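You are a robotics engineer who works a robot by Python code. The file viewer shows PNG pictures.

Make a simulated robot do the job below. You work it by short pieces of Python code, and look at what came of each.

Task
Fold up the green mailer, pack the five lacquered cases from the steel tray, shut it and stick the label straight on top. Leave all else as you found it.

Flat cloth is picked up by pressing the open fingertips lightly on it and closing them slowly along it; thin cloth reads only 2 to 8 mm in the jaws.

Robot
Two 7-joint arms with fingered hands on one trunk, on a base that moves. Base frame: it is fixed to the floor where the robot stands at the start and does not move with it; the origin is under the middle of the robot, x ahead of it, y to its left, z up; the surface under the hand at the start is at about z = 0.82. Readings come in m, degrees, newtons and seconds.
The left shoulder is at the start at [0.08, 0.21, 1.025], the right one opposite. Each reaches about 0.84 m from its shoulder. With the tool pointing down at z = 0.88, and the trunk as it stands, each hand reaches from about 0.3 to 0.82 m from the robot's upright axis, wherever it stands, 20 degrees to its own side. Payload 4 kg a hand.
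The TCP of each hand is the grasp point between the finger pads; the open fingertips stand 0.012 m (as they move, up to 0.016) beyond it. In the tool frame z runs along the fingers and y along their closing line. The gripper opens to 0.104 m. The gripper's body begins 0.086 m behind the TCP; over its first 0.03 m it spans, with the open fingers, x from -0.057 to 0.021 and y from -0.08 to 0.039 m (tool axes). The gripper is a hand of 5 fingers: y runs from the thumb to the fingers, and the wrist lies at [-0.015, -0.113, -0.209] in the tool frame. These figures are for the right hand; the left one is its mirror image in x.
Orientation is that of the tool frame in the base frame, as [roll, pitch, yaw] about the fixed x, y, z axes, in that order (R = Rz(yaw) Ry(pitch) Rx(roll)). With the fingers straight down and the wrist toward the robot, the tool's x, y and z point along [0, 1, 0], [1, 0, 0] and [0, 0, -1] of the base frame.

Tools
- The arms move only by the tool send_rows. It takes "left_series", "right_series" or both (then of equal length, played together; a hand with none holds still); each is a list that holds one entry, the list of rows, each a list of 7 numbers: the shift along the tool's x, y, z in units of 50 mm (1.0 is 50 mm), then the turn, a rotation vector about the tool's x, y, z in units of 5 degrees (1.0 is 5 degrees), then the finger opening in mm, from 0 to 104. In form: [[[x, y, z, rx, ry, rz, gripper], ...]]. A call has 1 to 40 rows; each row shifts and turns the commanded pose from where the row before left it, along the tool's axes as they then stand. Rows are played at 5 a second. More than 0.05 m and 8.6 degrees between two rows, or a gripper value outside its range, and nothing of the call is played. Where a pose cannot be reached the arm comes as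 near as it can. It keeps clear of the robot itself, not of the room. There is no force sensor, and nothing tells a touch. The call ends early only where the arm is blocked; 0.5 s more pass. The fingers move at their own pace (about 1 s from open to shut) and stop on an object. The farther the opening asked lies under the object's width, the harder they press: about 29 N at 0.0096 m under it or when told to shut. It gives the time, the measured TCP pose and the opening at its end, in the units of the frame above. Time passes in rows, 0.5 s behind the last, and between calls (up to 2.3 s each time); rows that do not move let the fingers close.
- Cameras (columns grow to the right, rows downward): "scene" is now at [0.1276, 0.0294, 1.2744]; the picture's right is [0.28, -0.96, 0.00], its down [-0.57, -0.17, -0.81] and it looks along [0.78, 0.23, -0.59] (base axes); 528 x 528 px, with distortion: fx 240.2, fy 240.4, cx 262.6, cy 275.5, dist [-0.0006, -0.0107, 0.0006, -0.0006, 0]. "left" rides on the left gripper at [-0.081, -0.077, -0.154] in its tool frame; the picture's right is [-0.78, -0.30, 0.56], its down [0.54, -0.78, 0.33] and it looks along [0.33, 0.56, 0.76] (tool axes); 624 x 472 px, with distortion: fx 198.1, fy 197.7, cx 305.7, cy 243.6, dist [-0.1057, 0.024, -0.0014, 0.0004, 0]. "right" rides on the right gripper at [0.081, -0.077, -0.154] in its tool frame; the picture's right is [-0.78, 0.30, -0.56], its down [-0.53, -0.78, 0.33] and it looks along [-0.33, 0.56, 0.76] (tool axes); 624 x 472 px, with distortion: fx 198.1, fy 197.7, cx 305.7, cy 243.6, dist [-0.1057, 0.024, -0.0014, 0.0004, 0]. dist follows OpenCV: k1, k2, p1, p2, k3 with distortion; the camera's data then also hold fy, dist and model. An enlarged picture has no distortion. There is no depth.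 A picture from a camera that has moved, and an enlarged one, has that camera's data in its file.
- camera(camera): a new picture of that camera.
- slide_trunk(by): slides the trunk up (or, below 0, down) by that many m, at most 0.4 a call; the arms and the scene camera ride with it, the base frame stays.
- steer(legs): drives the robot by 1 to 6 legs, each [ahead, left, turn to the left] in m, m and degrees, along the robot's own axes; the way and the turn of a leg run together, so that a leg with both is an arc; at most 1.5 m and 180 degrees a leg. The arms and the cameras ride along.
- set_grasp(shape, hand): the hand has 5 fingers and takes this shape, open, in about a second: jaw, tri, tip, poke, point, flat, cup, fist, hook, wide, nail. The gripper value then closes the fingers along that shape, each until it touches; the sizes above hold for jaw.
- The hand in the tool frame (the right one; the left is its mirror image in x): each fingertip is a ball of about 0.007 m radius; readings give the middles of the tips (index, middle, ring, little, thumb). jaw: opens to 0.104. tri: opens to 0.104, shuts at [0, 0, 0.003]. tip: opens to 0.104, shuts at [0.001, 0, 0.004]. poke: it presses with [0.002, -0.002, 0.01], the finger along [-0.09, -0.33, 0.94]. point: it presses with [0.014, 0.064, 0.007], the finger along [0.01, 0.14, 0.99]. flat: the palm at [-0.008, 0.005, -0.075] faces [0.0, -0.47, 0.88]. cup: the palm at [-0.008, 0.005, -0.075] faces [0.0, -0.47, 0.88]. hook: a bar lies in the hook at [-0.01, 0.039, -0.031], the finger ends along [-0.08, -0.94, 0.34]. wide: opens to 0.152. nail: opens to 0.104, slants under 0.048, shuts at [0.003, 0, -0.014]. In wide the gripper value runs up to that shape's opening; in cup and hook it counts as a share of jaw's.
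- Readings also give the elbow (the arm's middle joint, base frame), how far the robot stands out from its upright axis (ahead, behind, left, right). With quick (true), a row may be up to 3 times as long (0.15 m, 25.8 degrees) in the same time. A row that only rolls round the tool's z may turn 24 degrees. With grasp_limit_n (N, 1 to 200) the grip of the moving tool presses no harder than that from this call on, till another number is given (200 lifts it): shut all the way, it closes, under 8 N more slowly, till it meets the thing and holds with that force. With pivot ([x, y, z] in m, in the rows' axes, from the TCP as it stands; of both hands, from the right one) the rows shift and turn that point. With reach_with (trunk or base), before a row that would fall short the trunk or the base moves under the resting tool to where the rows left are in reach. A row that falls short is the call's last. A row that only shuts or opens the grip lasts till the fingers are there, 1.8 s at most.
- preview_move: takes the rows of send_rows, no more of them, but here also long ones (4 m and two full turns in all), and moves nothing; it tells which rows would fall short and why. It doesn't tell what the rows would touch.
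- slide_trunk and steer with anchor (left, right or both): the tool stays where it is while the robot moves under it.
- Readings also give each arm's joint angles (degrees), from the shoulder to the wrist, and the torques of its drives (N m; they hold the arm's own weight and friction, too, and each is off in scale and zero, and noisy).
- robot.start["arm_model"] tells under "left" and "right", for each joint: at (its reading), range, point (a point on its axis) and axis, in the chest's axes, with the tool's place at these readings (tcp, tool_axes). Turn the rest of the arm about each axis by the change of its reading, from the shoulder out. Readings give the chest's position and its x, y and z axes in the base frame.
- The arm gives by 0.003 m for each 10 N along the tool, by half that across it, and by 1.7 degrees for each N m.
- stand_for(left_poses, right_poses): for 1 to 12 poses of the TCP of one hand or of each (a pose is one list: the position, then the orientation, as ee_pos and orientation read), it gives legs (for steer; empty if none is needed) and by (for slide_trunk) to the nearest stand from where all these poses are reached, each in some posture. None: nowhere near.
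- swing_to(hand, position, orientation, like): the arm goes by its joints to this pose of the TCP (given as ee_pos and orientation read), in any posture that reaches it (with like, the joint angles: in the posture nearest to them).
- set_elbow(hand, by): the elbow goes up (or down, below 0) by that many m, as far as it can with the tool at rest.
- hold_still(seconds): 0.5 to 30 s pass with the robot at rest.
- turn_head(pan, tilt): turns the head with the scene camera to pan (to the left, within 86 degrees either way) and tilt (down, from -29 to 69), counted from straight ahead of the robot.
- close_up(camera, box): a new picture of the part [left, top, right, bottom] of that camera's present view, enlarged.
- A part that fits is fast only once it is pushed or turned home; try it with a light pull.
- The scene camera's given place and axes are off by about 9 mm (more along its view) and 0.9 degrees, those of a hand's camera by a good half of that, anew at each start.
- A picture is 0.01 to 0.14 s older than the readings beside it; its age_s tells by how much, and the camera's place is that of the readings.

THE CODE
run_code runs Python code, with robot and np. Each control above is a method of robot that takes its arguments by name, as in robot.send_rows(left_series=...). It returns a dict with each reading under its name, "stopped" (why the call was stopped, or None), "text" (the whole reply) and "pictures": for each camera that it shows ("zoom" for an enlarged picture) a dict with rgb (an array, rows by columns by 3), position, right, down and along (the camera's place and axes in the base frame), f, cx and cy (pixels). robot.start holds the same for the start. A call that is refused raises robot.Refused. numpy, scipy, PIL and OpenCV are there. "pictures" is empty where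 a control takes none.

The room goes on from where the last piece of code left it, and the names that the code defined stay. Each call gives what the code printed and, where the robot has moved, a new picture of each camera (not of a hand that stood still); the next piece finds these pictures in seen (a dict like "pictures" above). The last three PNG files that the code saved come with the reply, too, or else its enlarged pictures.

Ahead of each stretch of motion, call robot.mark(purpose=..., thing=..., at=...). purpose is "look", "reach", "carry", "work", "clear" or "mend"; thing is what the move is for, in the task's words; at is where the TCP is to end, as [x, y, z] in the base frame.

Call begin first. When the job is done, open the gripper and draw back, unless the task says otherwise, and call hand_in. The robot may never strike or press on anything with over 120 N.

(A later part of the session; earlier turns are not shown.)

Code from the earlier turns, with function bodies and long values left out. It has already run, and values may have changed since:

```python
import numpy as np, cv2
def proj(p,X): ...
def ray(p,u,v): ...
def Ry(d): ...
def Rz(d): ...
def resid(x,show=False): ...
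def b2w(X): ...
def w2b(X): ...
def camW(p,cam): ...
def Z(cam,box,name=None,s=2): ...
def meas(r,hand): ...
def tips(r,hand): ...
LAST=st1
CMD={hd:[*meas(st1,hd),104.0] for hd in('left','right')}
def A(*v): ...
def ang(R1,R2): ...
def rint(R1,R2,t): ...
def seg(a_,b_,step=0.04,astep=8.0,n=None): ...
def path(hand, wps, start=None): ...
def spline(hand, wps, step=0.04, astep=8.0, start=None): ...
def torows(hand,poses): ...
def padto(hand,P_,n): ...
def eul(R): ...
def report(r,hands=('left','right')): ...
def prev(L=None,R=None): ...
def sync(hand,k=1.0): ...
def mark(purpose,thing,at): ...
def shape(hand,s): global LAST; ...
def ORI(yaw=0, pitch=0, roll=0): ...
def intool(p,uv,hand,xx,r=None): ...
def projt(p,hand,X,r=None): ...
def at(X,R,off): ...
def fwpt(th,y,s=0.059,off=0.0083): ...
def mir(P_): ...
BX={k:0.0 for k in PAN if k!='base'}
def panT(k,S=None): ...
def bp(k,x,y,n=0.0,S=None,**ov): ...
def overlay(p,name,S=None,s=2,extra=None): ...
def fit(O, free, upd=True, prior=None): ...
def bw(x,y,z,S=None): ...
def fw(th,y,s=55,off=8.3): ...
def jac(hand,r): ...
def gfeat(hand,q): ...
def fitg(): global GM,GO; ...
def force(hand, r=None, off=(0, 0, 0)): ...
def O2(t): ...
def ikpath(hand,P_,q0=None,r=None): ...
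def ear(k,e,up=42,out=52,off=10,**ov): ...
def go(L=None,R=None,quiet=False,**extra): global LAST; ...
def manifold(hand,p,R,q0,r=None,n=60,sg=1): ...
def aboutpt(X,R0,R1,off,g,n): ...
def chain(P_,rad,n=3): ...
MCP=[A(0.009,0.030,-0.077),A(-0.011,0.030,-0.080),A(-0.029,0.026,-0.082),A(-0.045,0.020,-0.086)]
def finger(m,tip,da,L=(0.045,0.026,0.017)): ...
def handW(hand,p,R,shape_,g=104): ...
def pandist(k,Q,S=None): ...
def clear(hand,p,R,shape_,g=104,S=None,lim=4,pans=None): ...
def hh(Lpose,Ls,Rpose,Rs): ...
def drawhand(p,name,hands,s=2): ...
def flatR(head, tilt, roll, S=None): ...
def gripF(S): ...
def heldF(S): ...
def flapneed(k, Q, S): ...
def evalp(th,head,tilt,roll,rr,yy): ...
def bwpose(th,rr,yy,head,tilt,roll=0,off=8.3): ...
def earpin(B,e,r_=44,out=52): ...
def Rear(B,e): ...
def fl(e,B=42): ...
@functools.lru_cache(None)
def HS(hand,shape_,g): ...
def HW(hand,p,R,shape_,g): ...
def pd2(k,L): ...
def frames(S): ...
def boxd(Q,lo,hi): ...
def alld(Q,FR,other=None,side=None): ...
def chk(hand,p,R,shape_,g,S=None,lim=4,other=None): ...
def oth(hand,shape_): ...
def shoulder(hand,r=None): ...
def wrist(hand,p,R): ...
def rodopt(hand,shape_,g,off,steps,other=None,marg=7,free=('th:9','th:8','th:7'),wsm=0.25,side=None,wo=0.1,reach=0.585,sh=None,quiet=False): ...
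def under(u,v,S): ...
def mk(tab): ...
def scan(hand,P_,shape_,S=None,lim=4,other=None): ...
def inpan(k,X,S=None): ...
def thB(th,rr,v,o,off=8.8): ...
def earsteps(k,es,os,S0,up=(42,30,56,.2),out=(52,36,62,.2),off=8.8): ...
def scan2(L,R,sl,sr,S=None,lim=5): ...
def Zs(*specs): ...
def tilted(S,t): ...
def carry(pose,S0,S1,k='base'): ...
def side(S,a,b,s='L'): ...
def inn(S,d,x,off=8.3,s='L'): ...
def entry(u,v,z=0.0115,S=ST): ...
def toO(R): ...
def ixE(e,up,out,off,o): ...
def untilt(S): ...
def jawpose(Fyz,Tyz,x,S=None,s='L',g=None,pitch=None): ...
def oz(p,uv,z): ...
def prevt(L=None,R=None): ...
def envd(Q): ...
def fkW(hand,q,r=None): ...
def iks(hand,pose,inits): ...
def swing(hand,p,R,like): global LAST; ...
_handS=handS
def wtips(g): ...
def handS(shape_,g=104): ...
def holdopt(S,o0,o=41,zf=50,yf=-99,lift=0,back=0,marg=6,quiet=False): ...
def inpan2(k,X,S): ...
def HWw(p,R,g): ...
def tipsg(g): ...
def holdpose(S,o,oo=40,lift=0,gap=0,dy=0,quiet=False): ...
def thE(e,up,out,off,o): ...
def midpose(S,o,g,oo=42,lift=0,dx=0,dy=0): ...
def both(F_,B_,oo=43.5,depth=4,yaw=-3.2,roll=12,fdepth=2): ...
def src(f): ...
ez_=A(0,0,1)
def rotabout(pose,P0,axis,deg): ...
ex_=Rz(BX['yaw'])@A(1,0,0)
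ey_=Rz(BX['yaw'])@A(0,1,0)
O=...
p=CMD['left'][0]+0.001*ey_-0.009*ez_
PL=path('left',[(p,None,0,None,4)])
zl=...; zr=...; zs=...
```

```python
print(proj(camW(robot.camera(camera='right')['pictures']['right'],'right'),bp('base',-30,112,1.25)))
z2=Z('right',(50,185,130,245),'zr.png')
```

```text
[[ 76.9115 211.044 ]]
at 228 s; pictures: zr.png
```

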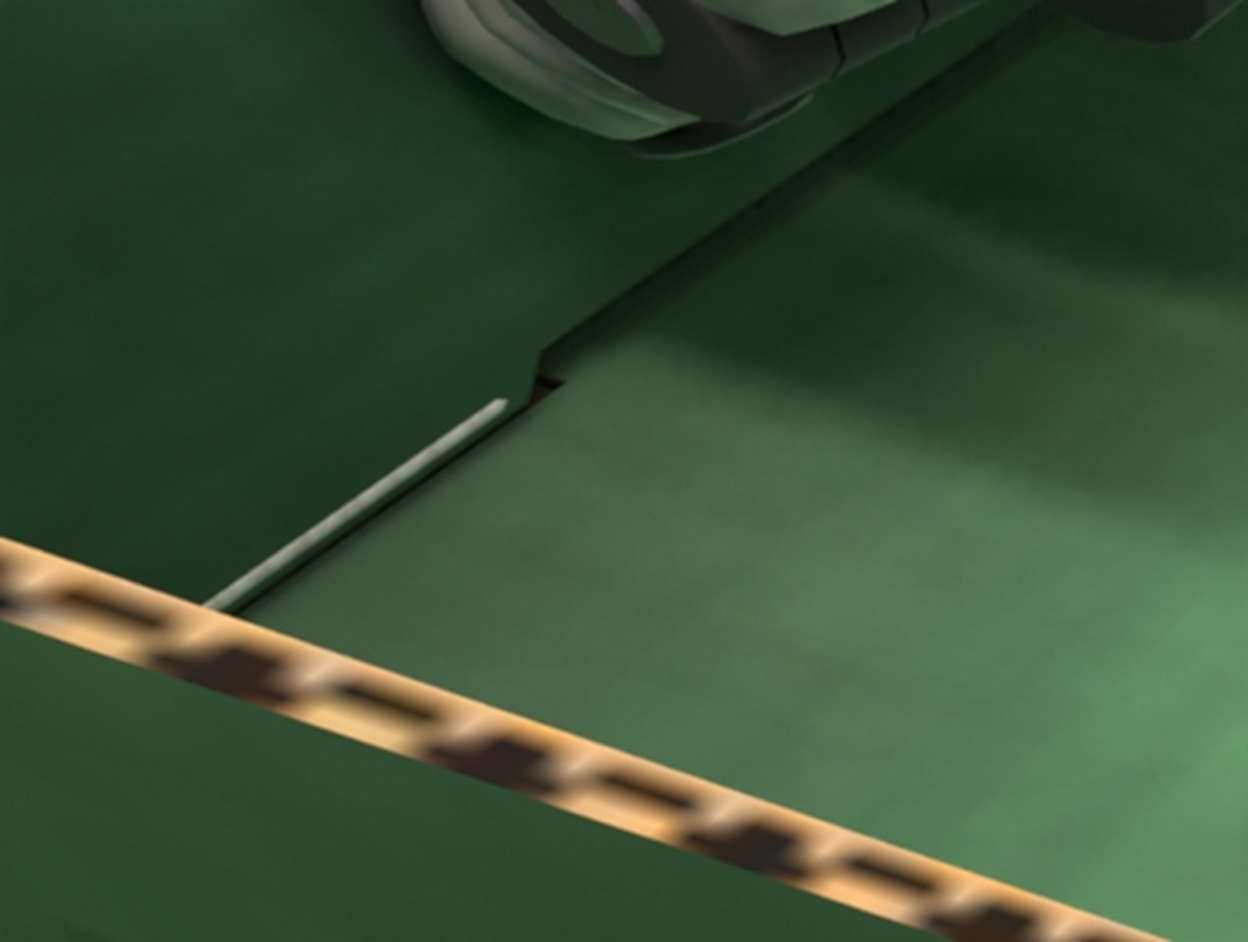

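```python
p=CMD['left'][0]+0.002*ey_-0.010*ez_
PL=path('left',[(p,ORI(-98.7,-2,0),0,None,4)])
mark('work','green mailer left inner wall tabs',p)
go(L=PL)
print([l for l in LAST['text'].split('\n') if 'click' in l.lower() or 'sound' in l.lower() or 'hear' in l.lower()])
print(inpan('base',tips(LAST,'left')),force('right'),force('left'))
zr,zs,zl=Zs(('right',(50,185,130,245),'zr.png'),('scene',(235,265,305,335),'zs.png'),('left',(260,170,400,310),'zl.png'))
```

```text
left p [-0.004   0.0411  0.0345] err mm [ 0.4 -3.  17.5] rot [-1.3 -0.5 -0.1] gap 0.0108 q [ 30.  65. -97.  76.  98. -56. -62.] tq [-1.1, 3.08, -4.5, -2.89, -1.62, -0.43, -0.17]
[]
[[-20.2 104.5  28.6]
 [  1.9 104.4  30.7]
 [ 16.6 103.7  34.3]
 [ 32.2 104.6  45.1]
 [-12.3 121.7  31.4]] [ -1.5   1.2 -13.4] [  0.   -4.4 -30.5]
at 229 s; pictures: scene, zr.png, zs.png, zl.png
```

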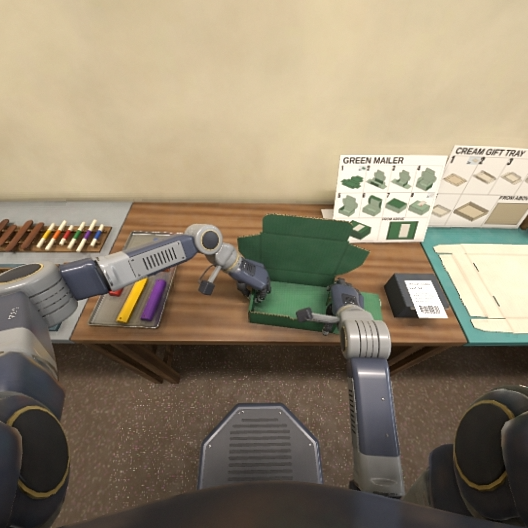

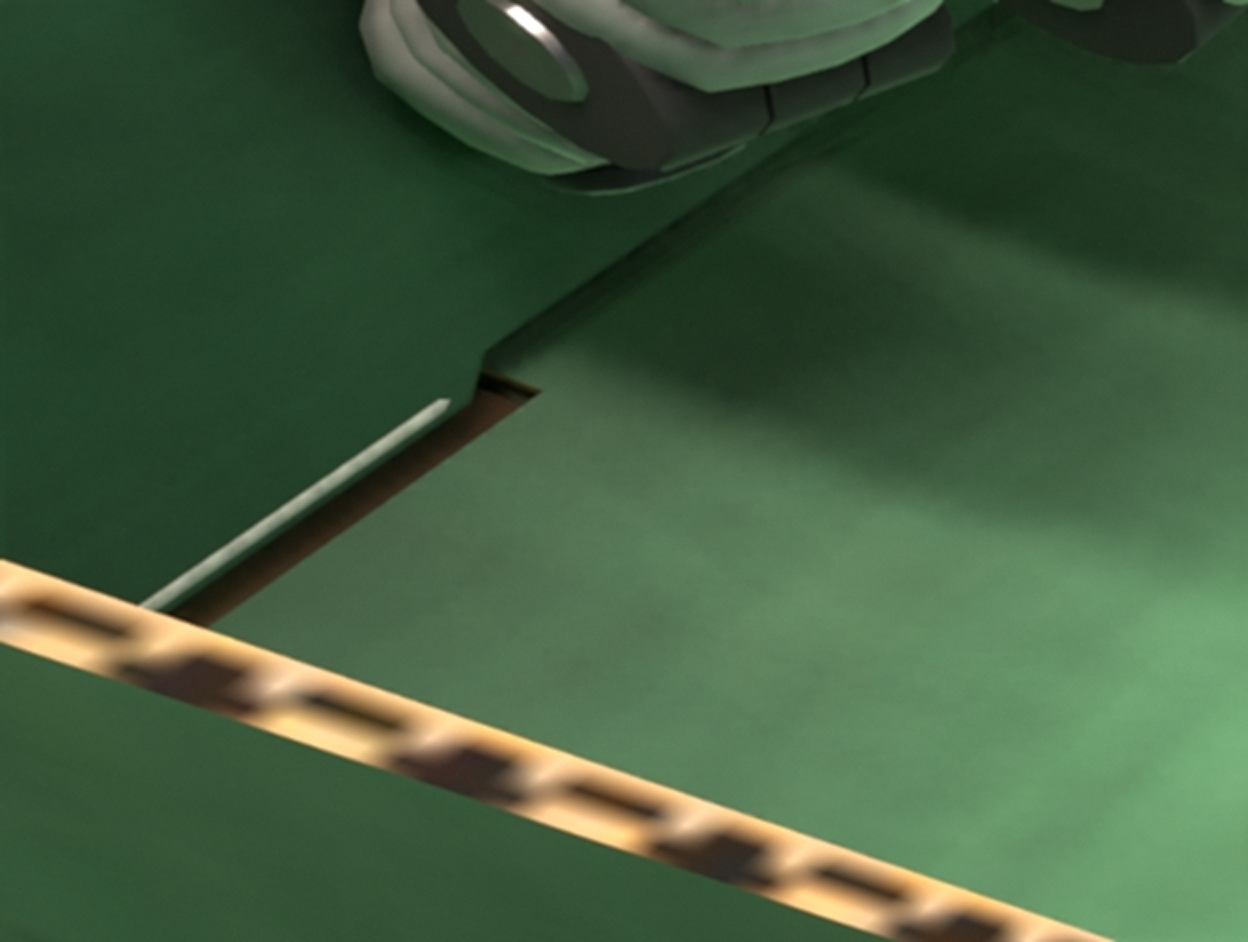

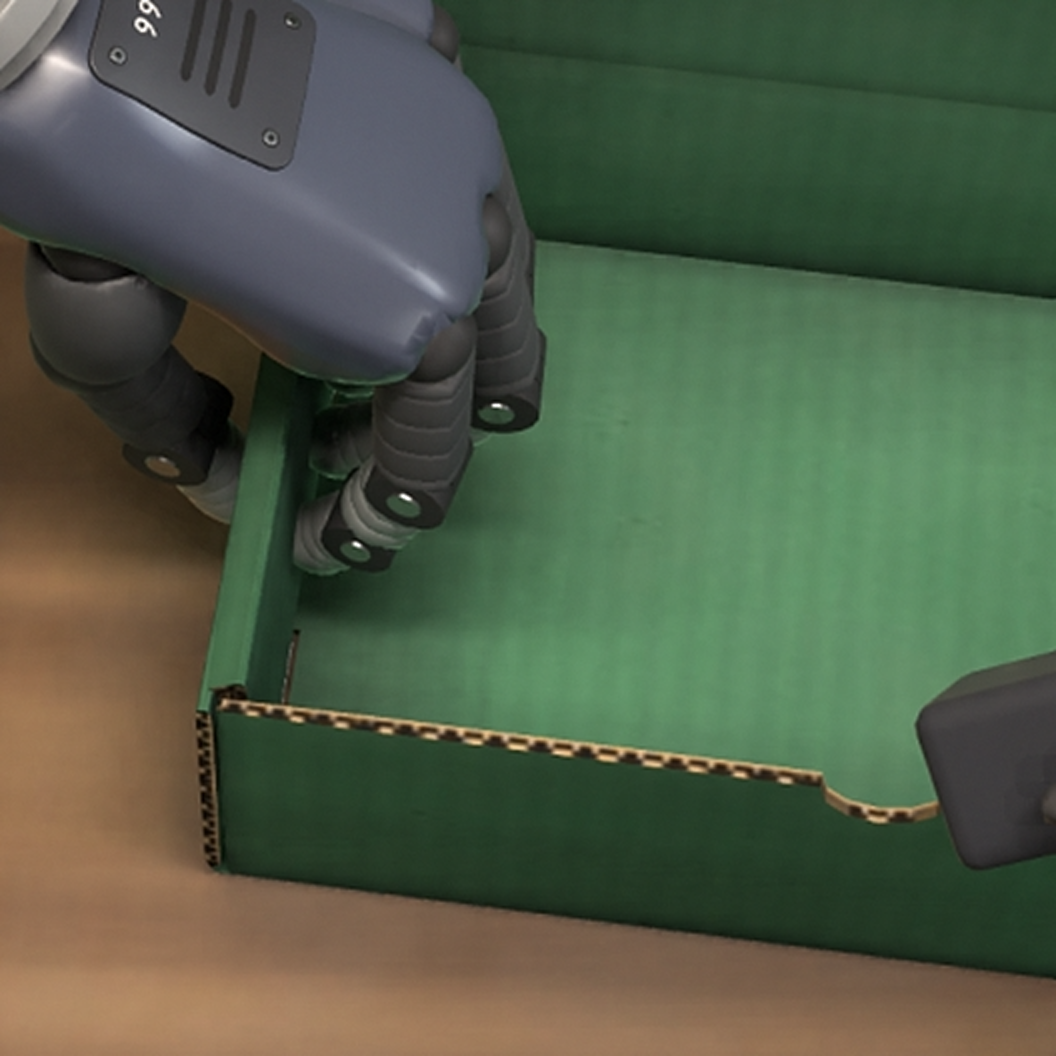

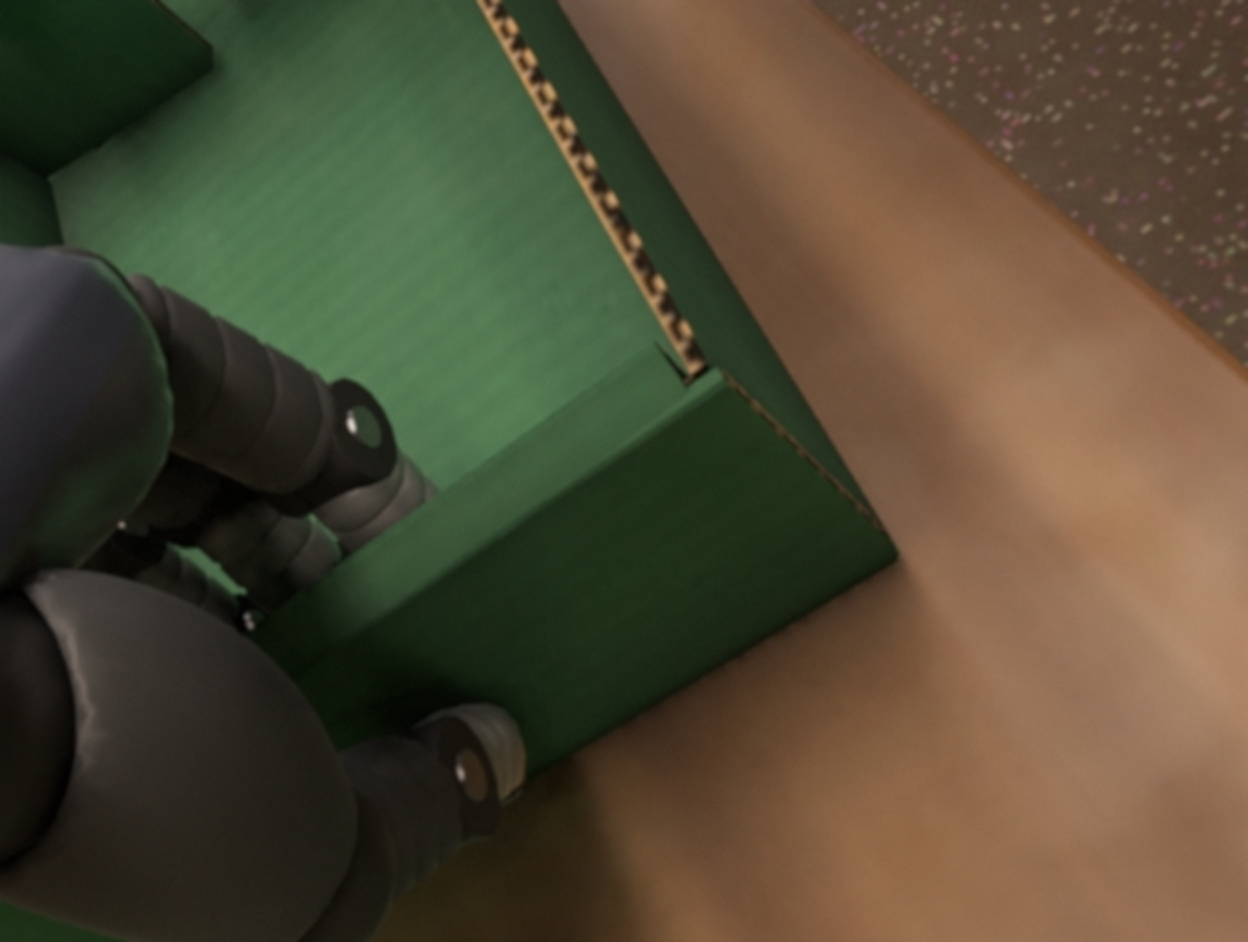

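```python
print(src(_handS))
Lp=(*meas(LAST,'left'),8.0)
BX.update(pL=55,iL=123)
PK=A(0.002,-0.002,0.01)
for xx in(-56,):
  X=bp('base',xx,112,75)
  for yaw in(0,20,40,60):
    for pitch in(10,20):
      for roll in(0,15,25):
        R=ORI(yaw,pitch,roll); p=at(X,R,A(0.003,0,0.011))
        q=ikpath('right',[(p,R,0)]*2)[-1]
        print(xx,yaw,pitch,roll,'finger',(R@A(-.09,-.33,.94)).round(2),'hh',hh(Lp,'jaw',(p,R,0),'tip'),chk('right',p,R,'tip',0,lim=8),q,round(np.linalg.norm(wrist('right',p,R)-shoulder('right')),3))
```

```text
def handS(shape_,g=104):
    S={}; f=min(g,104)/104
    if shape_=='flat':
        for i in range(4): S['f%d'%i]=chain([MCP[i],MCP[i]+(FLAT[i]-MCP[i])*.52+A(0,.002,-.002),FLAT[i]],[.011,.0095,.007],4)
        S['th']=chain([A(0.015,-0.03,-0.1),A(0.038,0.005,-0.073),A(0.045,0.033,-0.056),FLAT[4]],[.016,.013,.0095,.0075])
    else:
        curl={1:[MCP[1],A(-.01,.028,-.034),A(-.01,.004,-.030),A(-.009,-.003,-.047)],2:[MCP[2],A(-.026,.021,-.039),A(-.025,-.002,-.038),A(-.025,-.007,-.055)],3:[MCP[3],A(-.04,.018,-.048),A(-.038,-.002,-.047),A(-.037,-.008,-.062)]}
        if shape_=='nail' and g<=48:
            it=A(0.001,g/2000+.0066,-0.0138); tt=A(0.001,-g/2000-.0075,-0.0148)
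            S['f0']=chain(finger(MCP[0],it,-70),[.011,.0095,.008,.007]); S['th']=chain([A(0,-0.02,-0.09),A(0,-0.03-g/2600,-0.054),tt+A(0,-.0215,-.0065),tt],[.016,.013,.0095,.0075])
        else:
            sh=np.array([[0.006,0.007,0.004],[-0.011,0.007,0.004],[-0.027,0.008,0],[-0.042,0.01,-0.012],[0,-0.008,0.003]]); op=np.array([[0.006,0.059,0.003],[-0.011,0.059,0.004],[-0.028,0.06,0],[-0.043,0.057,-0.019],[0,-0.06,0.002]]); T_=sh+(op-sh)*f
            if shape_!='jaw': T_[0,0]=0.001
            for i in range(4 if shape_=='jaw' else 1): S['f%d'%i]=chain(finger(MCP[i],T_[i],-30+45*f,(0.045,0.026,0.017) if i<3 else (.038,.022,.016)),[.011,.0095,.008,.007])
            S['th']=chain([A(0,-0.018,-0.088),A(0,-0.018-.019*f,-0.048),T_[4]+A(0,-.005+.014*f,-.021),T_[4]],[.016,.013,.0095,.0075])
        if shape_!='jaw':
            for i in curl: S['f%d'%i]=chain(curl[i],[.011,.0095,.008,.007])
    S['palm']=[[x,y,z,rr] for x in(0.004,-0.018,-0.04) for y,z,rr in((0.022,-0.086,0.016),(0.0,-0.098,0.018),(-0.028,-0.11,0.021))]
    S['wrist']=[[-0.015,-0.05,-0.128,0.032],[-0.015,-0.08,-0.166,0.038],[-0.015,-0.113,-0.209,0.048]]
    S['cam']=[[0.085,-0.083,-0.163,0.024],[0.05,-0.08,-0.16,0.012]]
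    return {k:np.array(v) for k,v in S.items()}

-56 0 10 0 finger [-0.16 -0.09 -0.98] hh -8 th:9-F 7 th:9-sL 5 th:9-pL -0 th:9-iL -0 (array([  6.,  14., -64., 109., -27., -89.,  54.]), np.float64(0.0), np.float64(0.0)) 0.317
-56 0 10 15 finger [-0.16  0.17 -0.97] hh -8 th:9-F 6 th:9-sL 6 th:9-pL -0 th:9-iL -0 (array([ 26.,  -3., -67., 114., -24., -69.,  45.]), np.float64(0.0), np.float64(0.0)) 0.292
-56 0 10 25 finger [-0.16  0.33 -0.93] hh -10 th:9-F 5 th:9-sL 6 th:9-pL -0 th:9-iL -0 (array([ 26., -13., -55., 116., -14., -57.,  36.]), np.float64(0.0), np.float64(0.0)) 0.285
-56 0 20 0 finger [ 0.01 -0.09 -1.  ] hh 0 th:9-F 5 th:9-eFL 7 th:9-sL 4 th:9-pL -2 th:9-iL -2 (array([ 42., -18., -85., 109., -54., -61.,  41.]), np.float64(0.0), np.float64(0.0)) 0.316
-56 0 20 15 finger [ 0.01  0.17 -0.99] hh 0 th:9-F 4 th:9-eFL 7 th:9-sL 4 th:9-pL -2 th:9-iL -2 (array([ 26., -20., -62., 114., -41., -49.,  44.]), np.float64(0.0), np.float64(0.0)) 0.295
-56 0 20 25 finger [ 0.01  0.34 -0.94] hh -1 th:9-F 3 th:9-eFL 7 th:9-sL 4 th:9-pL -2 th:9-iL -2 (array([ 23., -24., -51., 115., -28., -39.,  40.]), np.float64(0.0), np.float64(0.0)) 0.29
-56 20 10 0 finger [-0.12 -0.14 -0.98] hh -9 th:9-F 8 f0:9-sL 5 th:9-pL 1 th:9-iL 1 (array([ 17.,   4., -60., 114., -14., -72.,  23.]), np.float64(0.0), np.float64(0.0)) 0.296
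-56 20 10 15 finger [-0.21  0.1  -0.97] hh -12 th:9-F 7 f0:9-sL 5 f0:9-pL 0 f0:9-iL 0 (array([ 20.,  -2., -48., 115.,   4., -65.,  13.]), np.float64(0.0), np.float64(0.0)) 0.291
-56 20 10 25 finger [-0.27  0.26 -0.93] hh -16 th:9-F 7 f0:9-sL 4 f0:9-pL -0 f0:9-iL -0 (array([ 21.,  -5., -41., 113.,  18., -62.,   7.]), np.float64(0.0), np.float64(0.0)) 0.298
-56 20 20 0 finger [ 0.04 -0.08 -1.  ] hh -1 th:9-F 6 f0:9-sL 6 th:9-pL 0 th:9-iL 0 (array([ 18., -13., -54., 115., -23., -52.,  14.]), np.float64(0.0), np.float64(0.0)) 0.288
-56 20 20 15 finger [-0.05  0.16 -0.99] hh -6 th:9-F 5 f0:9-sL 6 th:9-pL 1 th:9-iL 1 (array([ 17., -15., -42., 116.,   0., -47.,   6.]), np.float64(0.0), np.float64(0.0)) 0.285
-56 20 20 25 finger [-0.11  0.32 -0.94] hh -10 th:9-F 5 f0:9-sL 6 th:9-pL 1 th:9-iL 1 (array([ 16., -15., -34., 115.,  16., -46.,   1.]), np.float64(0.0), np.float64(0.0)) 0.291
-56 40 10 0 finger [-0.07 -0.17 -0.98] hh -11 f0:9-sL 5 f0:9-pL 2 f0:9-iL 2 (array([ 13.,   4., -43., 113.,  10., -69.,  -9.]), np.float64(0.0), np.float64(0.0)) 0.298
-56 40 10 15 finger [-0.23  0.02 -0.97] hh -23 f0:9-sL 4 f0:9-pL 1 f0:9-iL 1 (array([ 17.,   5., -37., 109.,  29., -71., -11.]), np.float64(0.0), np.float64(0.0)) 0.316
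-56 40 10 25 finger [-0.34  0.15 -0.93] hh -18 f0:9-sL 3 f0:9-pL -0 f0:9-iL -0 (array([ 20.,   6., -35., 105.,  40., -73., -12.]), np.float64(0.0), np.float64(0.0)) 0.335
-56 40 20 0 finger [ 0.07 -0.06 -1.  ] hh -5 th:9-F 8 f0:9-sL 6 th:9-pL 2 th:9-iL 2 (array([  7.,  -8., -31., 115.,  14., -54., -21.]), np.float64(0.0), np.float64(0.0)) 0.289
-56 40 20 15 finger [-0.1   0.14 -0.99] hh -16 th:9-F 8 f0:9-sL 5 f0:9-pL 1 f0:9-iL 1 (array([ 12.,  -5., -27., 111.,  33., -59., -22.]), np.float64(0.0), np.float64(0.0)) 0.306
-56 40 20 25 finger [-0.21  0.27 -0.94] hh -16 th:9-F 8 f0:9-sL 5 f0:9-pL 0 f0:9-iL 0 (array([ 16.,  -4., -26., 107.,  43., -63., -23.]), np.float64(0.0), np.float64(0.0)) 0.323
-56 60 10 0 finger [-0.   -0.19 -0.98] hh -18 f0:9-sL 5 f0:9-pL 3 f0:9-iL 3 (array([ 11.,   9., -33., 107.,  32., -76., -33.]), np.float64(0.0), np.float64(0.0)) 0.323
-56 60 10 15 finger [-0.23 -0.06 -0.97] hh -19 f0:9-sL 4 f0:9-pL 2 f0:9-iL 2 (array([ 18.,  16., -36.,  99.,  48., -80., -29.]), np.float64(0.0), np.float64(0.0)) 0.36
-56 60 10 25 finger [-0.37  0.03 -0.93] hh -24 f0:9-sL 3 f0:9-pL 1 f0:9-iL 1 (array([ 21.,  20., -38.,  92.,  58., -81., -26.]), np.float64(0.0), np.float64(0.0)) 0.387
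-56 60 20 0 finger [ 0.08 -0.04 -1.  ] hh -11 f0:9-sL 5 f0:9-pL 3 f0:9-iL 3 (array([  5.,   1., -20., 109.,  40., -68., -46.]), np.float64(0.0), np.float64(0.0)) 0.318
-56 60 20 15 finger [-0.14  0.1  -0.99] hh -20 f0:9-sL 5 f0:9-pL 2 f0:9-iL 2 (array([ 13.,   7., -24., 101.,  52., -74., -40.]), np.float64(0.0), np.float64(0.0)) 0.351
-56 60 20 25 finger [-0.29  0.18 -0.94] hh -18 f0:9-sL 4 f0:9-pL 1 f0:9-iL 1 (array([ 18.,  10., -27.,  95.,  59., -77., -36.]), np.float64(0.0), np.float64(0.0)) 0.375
at 229 s; pictures: none, as the robot has not moved
```

```python
THS=A(0.001,-0.008,0.003)   # thumb tip, shut
Rp=ORI(-8.7,28,3)
Xp=bp('base',-58,112.8,75+7.5)
pp=at(Xp,Rp,THS)
print('hh',hh(Lp,'jaw',(pp,Rp,0),'tip'),chk('right',pp,Rp,'tip',0,lim=8))
p0,R0=meas(LAST,'right')
w1=(p0+0.012*ez_-0.002*ex_,R0,135); w2=(p0+A(-0.012,0.02,0.055),rint(R0,Rp,0.25),140); w3=(A(-0.085,-0.07,0.135),rint(R0,Rp,0.6),140)
PR1=path('right',[(*w1,None,2)]); PR1+=spline('right',[w2,w3],step=0.025,start=PR1[-1])
scan2(None,PR1,'jaw','wide',lim=4)
PR2=spline('right',[(pp+A(-0.012,-0.02,0.04),Rp,20),(pp+0.012*ez_,Rp,0)],step=0.025,start=(w3[0],w3[1],104))
scan2(None,PR2,'jaw','tip',lim=6)
print(len(PR1),len(PR2),prevt(R=PR1+PR2)); print([q[0] for q in ikpath('right',PR1+PR2)][::3])
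```

```text
hh -2 th:9-sL 4 th:9-pL 0 th:9-iL 0
0 L [-0.004  0.041  0.035]  | R [-0.061 -0.161  0.063] f1:9-eBR 4 | hh 143
2 L [-0.004  0.041  0.035]  | R [-0.068  0.001  0.133]  | hh 19
3 L [-0.004  0.041  0.035]  | R [-0.061  0.018  0.132]  | hh 11
4 L [-0.004  0.041  0.035]  | R [-0.054  0.033  0.124]  | hh 8
5 L [-0.004  0.041  0.035]  | R [-0.046  0.044  0.103]  | hh 0
7 6 every row is in reach
[array([ 29., -21., -32., 124., -18., -60.,  15.]), array([ 24., -24., -36., 132., -27., -62.,  19.]), array([ 17., -26., -51., 130., -52., -62.,  38.]), array([ 26., -17., -75., 118., -64., -68.,  52.]), array([ 43., -23., -87., 105., -73., -59.,  58.])]
at 229 s; pictures: scene
```

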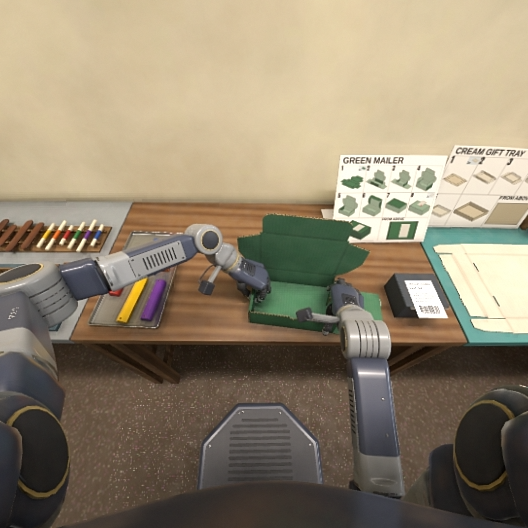

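```python
def hhn(Lp,Ls,Rp_,Rs):
    a=HW('left',Lp[0],Lp[1],Ls,Lp[2]); b=HW('right',Rp_[0],Rp_[1],Rs,Rp_[2])
    D=(np.linalg.norm(a[:,None,:3]-b[None,:,:3],axis=2)-a[:,None,3]-b[None,:,3])*1000; i,j=np.unravel_index(D.argmin(),D.shape)
    return '%.0f L%s R%s'%(D.min(),HS('left',Ls,int(round(Lp[2])))[1][i],HS('right',Rs,int(round(Rp_[2])))[1][j])
for xx in(-62,):
  Xp=bp('base',xx,112.8,75+7.5)
  for yaw in(-10,10,30):
    for pitch in(20,30,40):
      for roll in(-12,0,12):
        R=ORI(yaw,pitch,roll); p=at(Xp,R,THS)
        print(yaw,pitch,roll,hhn(Lp,'jaw',(p,R,0),'tip'),'|',chk('right',p,R,'tip',0,lim=3.5),ikpath('right',[(p,R,0)]*2,q0=[26,-10,-60,115,-30,-60,40])[-1][0])
```

```text
-10 20 -12 -3 Lpalm:1 Rf0:3 | th:9-pL 0 th:9-iL 0 [-25.  16. -44.  97. -47. -99.  59.]
-10 20 0 -5 Lpalm:1 Rf0:3 | th:9-pL 0 th:9-iL 0 [ -9.  11. -56. 104. -45. -91.  67.]
-10 20 12 -4 Lpalm:1 Rf0:3 | th:9-pL -0 th:9-iL -0 [ 20.   0. -77. 109. -48. -76.  71.]
-10 30 -12 5 Lpalm:1 Rf0:3 | th:9-pL 0 th:9-iL 0 [-21.  12. -51.  96. -58. -94.  64.]
-10 30 0 3 Lpalm:1 Rf0:3 | th:9-pL 0 th:9-iL 0 [ 42. -23. -87. 101. -80. -60.  63.]
-10 30 12 5 Lpalm:1 Rf0:3 | th:9-pL -0 th:9-iL -0 [ 26. -18. -74. 105. -73. -58.  75.]
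-10 40 -12 13 Lpalm:2 Rf0:3 | th:9-pL 0 th:9-iL 0 [ 41. -21. -91.  93. -94. -64.  67.]
-10 40 0 12 Lpalm:1 Rf0:4 | th:9-pL 0 th:9-iL 0 [ 30. -17. -83.  96. -89. -63.  78.]
-10 40 12 13 Lpalm:1 Rf0:4 | th:9-pL -0 th:9-iL -0 [ 20. -19. -70.  99. -91. -57.  91.]
10 20 -12 -0 Lpalm:1 Rf1:3 | th:9-pL 0 th:9-iL 0 [  7.   6. -67. 108. -42. -77.  42.]
10 20 0 -4 Lpalm:1 Rf1:3 | th:9-pL 0 th:9-iL 0 [ 19.  -6. -66. 112. -38. -62.  37.]
10 20 12 -6 Lpalm:1 Rf0:3 | th:9-pL -0 th:9-iL -0 [ 20. -14. -56. 115. -26. -50.  31.]
10 30 -12 8 Lpalm:1 Rf1:3 | th:9-pL 0 th:9-iL 0 [ 15. -13. -65. 107. -61. -54.  41.]
10 30 0 5 Lpalm:1 Rf1:3 | th:9-pL 0 th:9-iL 0 [ 16. -19. -57. 111. -54. -42.  41.]
10 30 12 2 Lpalm:1 Rf0:3 | th:9-pL -0 th:9-iL -0 [ 16. -23. -49. 113. -41. -32.  39.]
10 40 -12 16 Lpalm:1 Rf1:3 | th:9-pL 0 th:9-iL 0 [  9. -21. -54. 105. -82. -38.  56.]
10 40 0 13 Lpalm:1 Rf0:4 | th:9-pL 0 th:9-iL 0 [ 15. -27. -51. 107. -80. -26.  63.]
10 40 12 11 Lpalm:1 Rf0:3 | th:9-pL -0 th:9-iL -0 [ 28. -36. -49. 108. -69.  -8.  55.]
30 20 -12 0 Lpalm:1 Rf2:3 | th:9-pL 0 th:9-iL 0 [ 14.  -9. -54. 114. -23. -53.   3.]
30 20 0 -4 Lpalm:1 Rf1:3 | th:9-pL 0 th:9-iL 0 [ 16.  -9. -47. 115.  -6. -52.  -2.]
30 20 12 -10 Lpalm:0 Rf2:3 | th:9-pL -0 th:9-iL -0 [ 17.  -9. -40. 115.  12. -52.  -6.]
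30 30 -12 9 Lpalm:1 Rf2:3 | th:9-pL 0 th:9-iL 0 [  4. -18. -39. 114. -22. -33.  -1.]
30 30 0 3 Lpalm:1 Rf1:3 | th:9-pL 0 th:9-iL 0 [  3. -17. -32. 115.  -3. -33.  -7.]
30 30 12 -3 Lpalm:0 Rf2:3 | th:9-pL -0 th:9-iL -0 [  2. -16. -25. 114.  17. -34. -12.]
30 40 -12 17 Lpalm:1 Rf1:3 | th:9-pL 0 th:9-iL 0 [ -7. -22. -26. 111. -25. -15.   3.]
30 40 0 10 Lpalm:1 Rf1:3 | th:9-pL 0 th:9-iL 0 [-14. -21. -17. 111.  -5. -15.  -1.]
30 40 12 5 Lpalm:0 Rf2:3 | th:9-pL -0 th:9-iL -0 [-22. -20.  -7. 111.  16. -14.  -6.]
at 229 s; pictures: none, as the robot has not moved
```

```python
Rp=ORI(18,29,-6)
w1=(p0+0.012*ez_-0.002*ex_,R0,135); w2=(p0+A(-0.010,0.02,0.052),rint(R0,Rp,0.3),140); w3=(A(-0.072,-0.06,0.125),rint(R0,Rp,0.75),140)
PR1=path('right',[(*w1,None,2)]); PR1+=spline('right',[w2,w3],step=0.028,start=PR1[-1])
scan2(None,PR1,'jaw','wide',lim=4)
print(len(PR1),prevt(R=PR1))
mark('reach','green mailer left wall top',w3[0])
go(R=PR1)
shape('right','poke')
print(force('left'))
zs=Z('scene',(230,250,380,370),'zs.png')
```

```text
0 L [-0.004  0.041  0.035]  | R [-0.061 -0.161  0.063] f1:9-eBR 4 | hh 143
7 every row is in reach
right p [-0.07   -0.06    0.1251] err mm [2.  0.  0.1] rot [-0.1 -0.1  0.2] gap 0.1401 q [ 15. -30. -35. 130. -20. -42.   0.] tq [1.19, 1.69, 0.61, 6.6, -0.12, 1.03, -0.04]
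right poke 0.0001 [[0.0019, 0.0026, 0.0042], [-0.0087, -0.0043, -0.0419], [-0.0251, -0.0068, -0.0488], [-0.0377, -0.0102, -0.0559], [0.0118, 0.0004, -0.0361]]
[  0.3  -4.2 -29.1]
at 234 s; pictures: scene, right, zs.png
```

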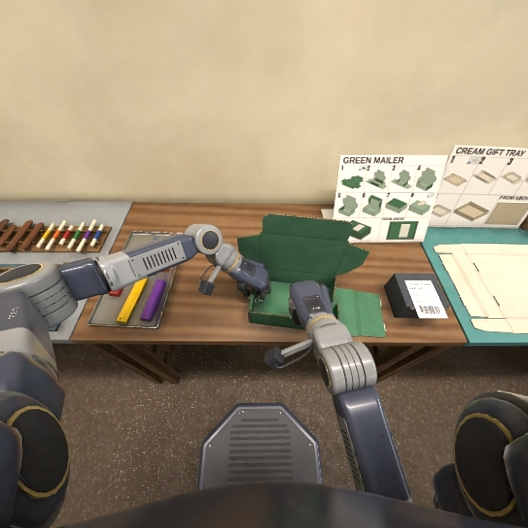

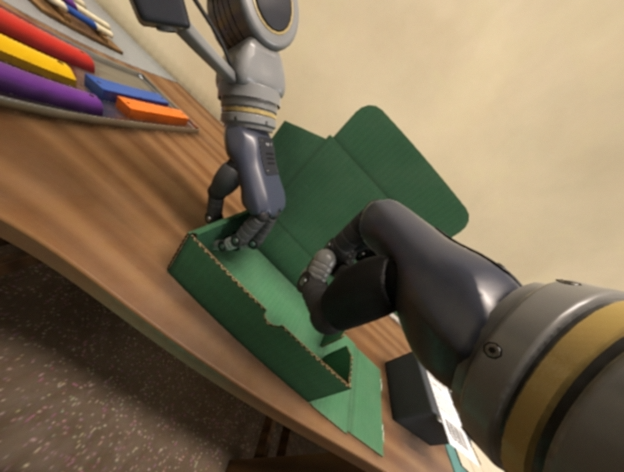

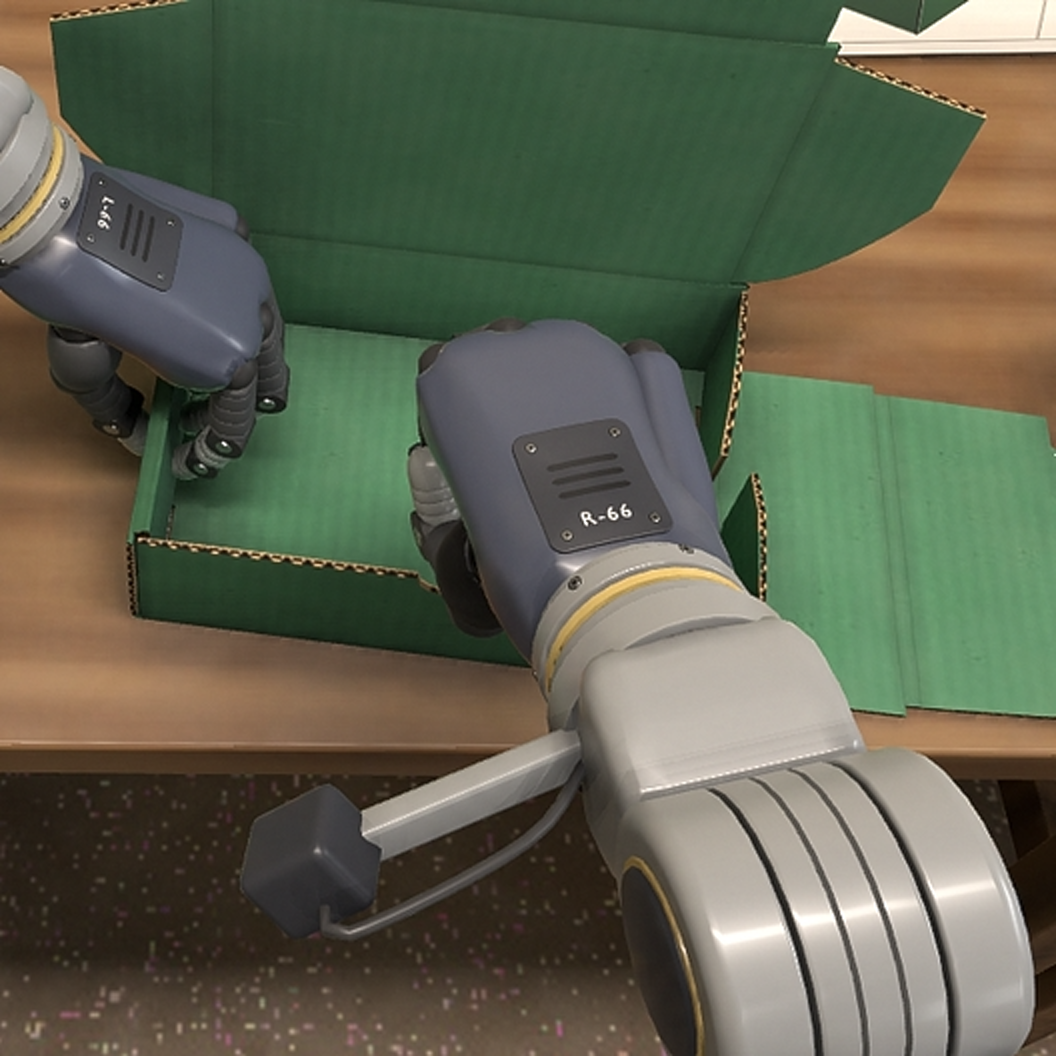

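```python
PKC=A(0.0019,0.0026,0.0042)
_handS0=globals().get('_handS0',_handS)
def _handS(shape_,g=104):
    if shape_!='poke': return _handS0(shape_,g)
    S=_handS0('tip',0)
    S['f0']=np.array(chain([MCP[0],A(0.006,0.026,-0.036),PKC-0.017*A(-.09,-.33,.94),PKC],[.011,.0095,.008,.007]))
    S['th']=np.array(chain([A(0,-0.018,-0.088),A(0.008,-0.042,-0.052),A(0.012,-0.022,-0.036),A(0.0118,0.0004,-0.0361)],[.016,.013,.0095,.0075]))
    return S
HS.cache_clear()
fit([(zs,(135,614),'base',(-74.7,117.7)),(zs,(138,541),'F',(-143,115)),(zs,(418,575),'F',(-143,10.5)),(zs,(52,19),'dL',(261.5,167)),(zs,(986,116),'dR',(261.5,-167)),(zs,(746,286),'B',(144.5,-115)),(zs,(905,714),'sR',(-75.5,-188)),(zs,(873,384),'sR',(75.5,-188)),(zs,(1047,414),'iR',(68.4,-261)),(zs,(350,332),'base',(73.5,0,1.25),(73.5,10,1.25))],['x','y','yaw','F','B','lid'])
Xp=bp('base',-58,112.6,75+7); pp=at(Xp,Rp,PKC)
print(hhn(Lp,'jaw',(pp,Rp,0),'poke'),chk('right',pp,Rp,'poke',0,lim=8))
CMD['right'][2]=104.
PR2=spline('right',[(pp+A(-0.010,-0.025,0.03),Rp,104),(pp+0.006*ez_,Rp,104)],step=0.022)
scan2(None,PR2,'jaw','poke',lim=6); print(len(PR2),prevt(R=PR2))
mark('reach','green mailer left wall top',pp)
go(R=PR2)
print(inpan('base',tips(LAST,'right'))[0])
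zr,zs,zl=Zs(('right',(200,150,400,300),'zr.png'),('scene',(235,265,305,335),'zs.png'),('left',(260,170,400,310),'zl.png'))
```

```text
{'x': -9.2, 'y': -74.8, 'yaw': -8.3, 'F': 89.9, 'B': 92.9, 'lid': -2.3} res mm [0.9 0.2 0.9 1.  0.7 1.  0.9 0.9 3.2 1.7]
8 Lpalm:1 Rf1:3 f0:9-sL 4 f0:9-pL 0 f0:9-iL 0
4 L [-0.004  0.041  0.034]  | R [-0.06   0.03   0.108]  | hh 21
5 L [-0.004  0.041  0.034]  | R [-0.054  0.042  0.093]  | hh 8
6 every row is in reach
right p [-0.0543  0.0425  0.0937] err mm [-0.3  0.4  1.1] rot [-0.2  0.2 -0.1] gap 0.0001 q [ 25. -26. -57. 114. -39. -34.  12.] tq [0.83, 0.34, 0.62, 6.48, -0.21, 1.01, -0.08]
[-60.2 112.   89.3]
at 235 s; pictures: scene, right, zr.png, zs.png, zl.png
```

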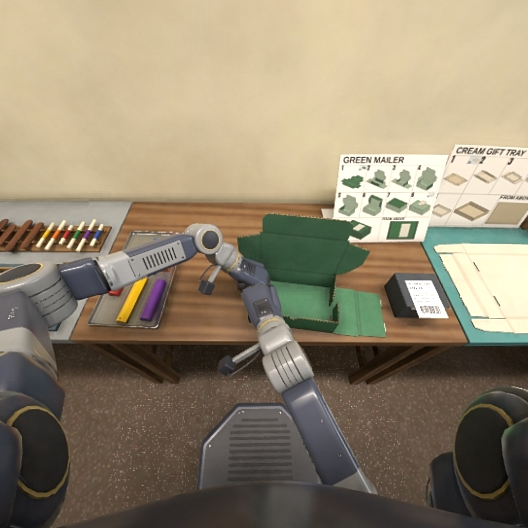

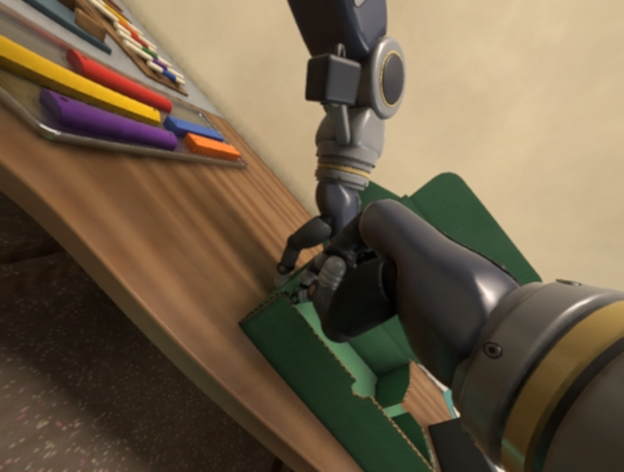

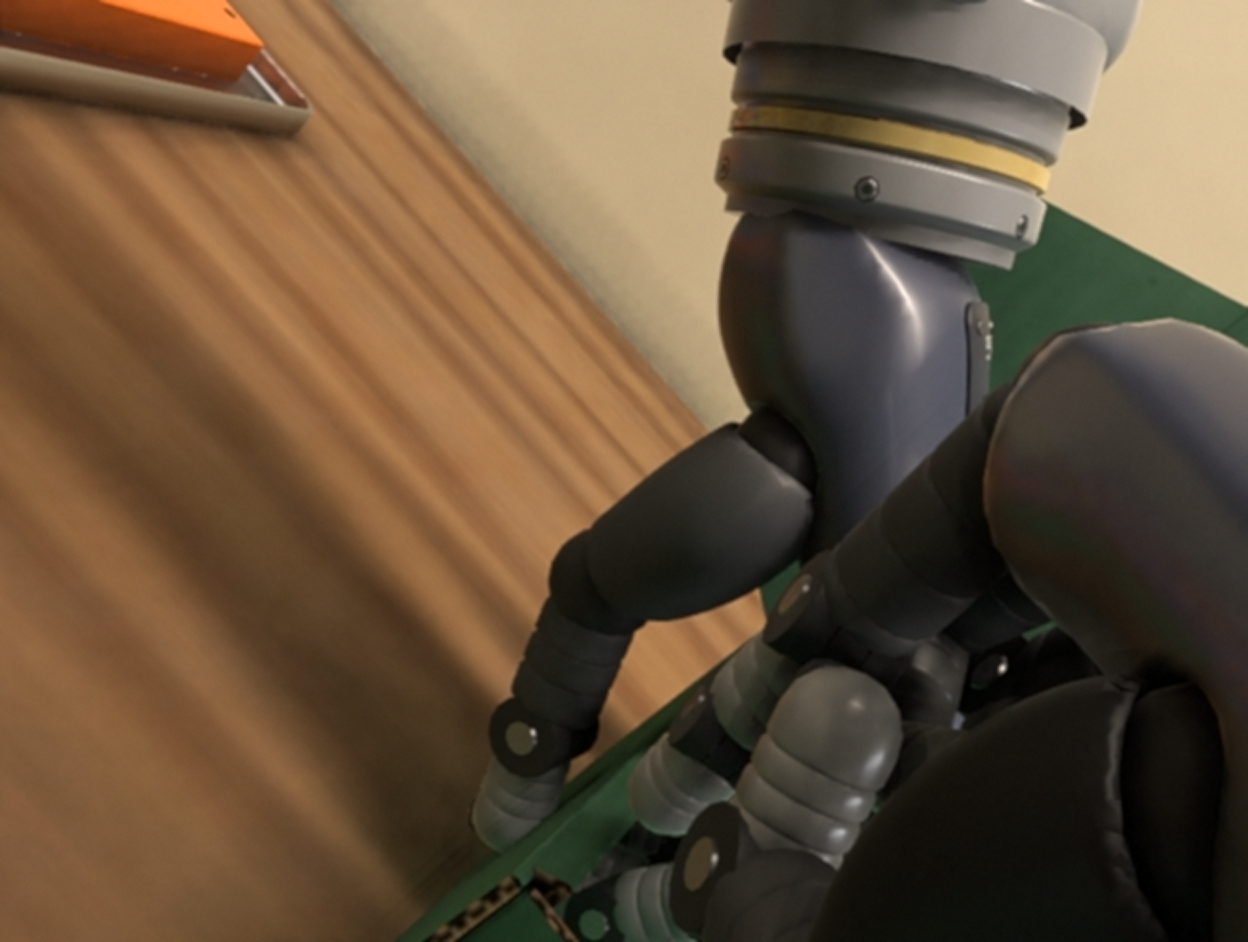

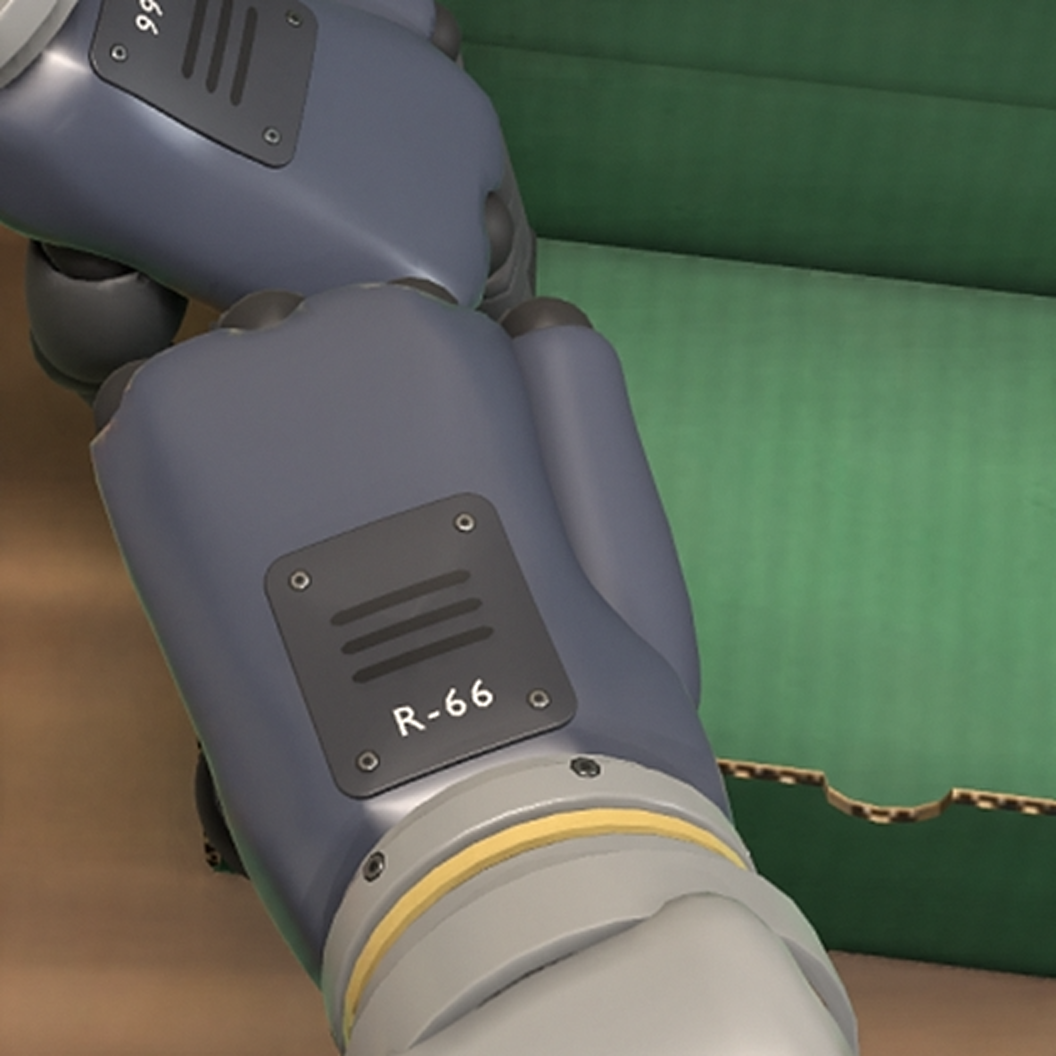

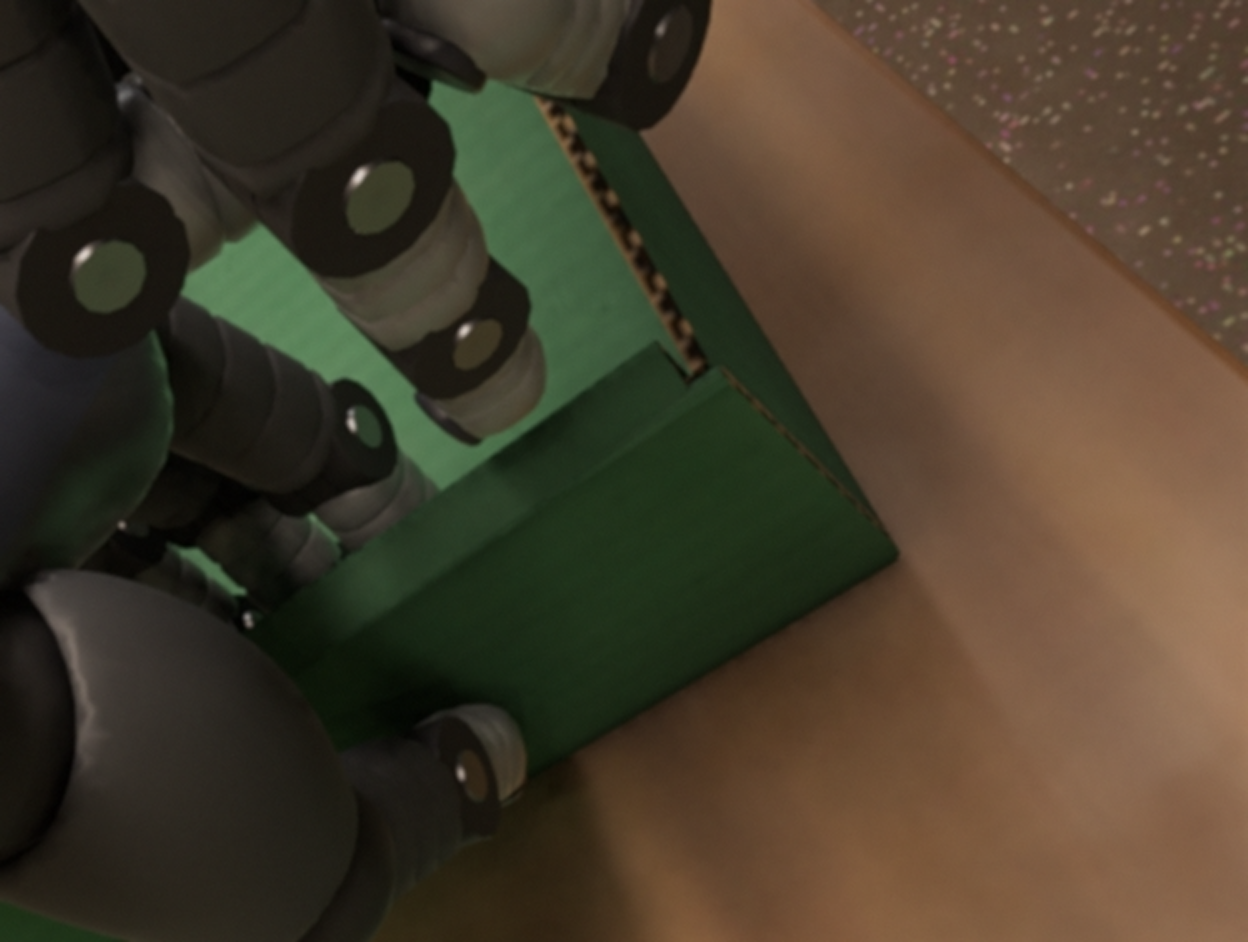

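```python
z2=Z('right',(250,250,340,318),'zr.png')
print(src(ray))
```

```text
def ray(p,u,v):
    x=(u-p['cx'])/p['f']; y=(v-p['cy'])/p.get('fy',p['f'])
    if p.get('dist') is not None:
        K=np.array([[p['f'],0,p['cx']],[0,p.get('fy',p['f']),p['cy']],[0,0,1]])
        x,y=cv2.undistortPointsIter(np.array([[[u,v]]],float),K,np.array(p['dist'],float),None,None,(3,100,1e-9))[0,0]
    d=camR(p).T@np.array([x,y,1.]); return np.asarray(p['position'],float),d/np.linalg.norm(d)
at 235 s; pictures: zr.png
```

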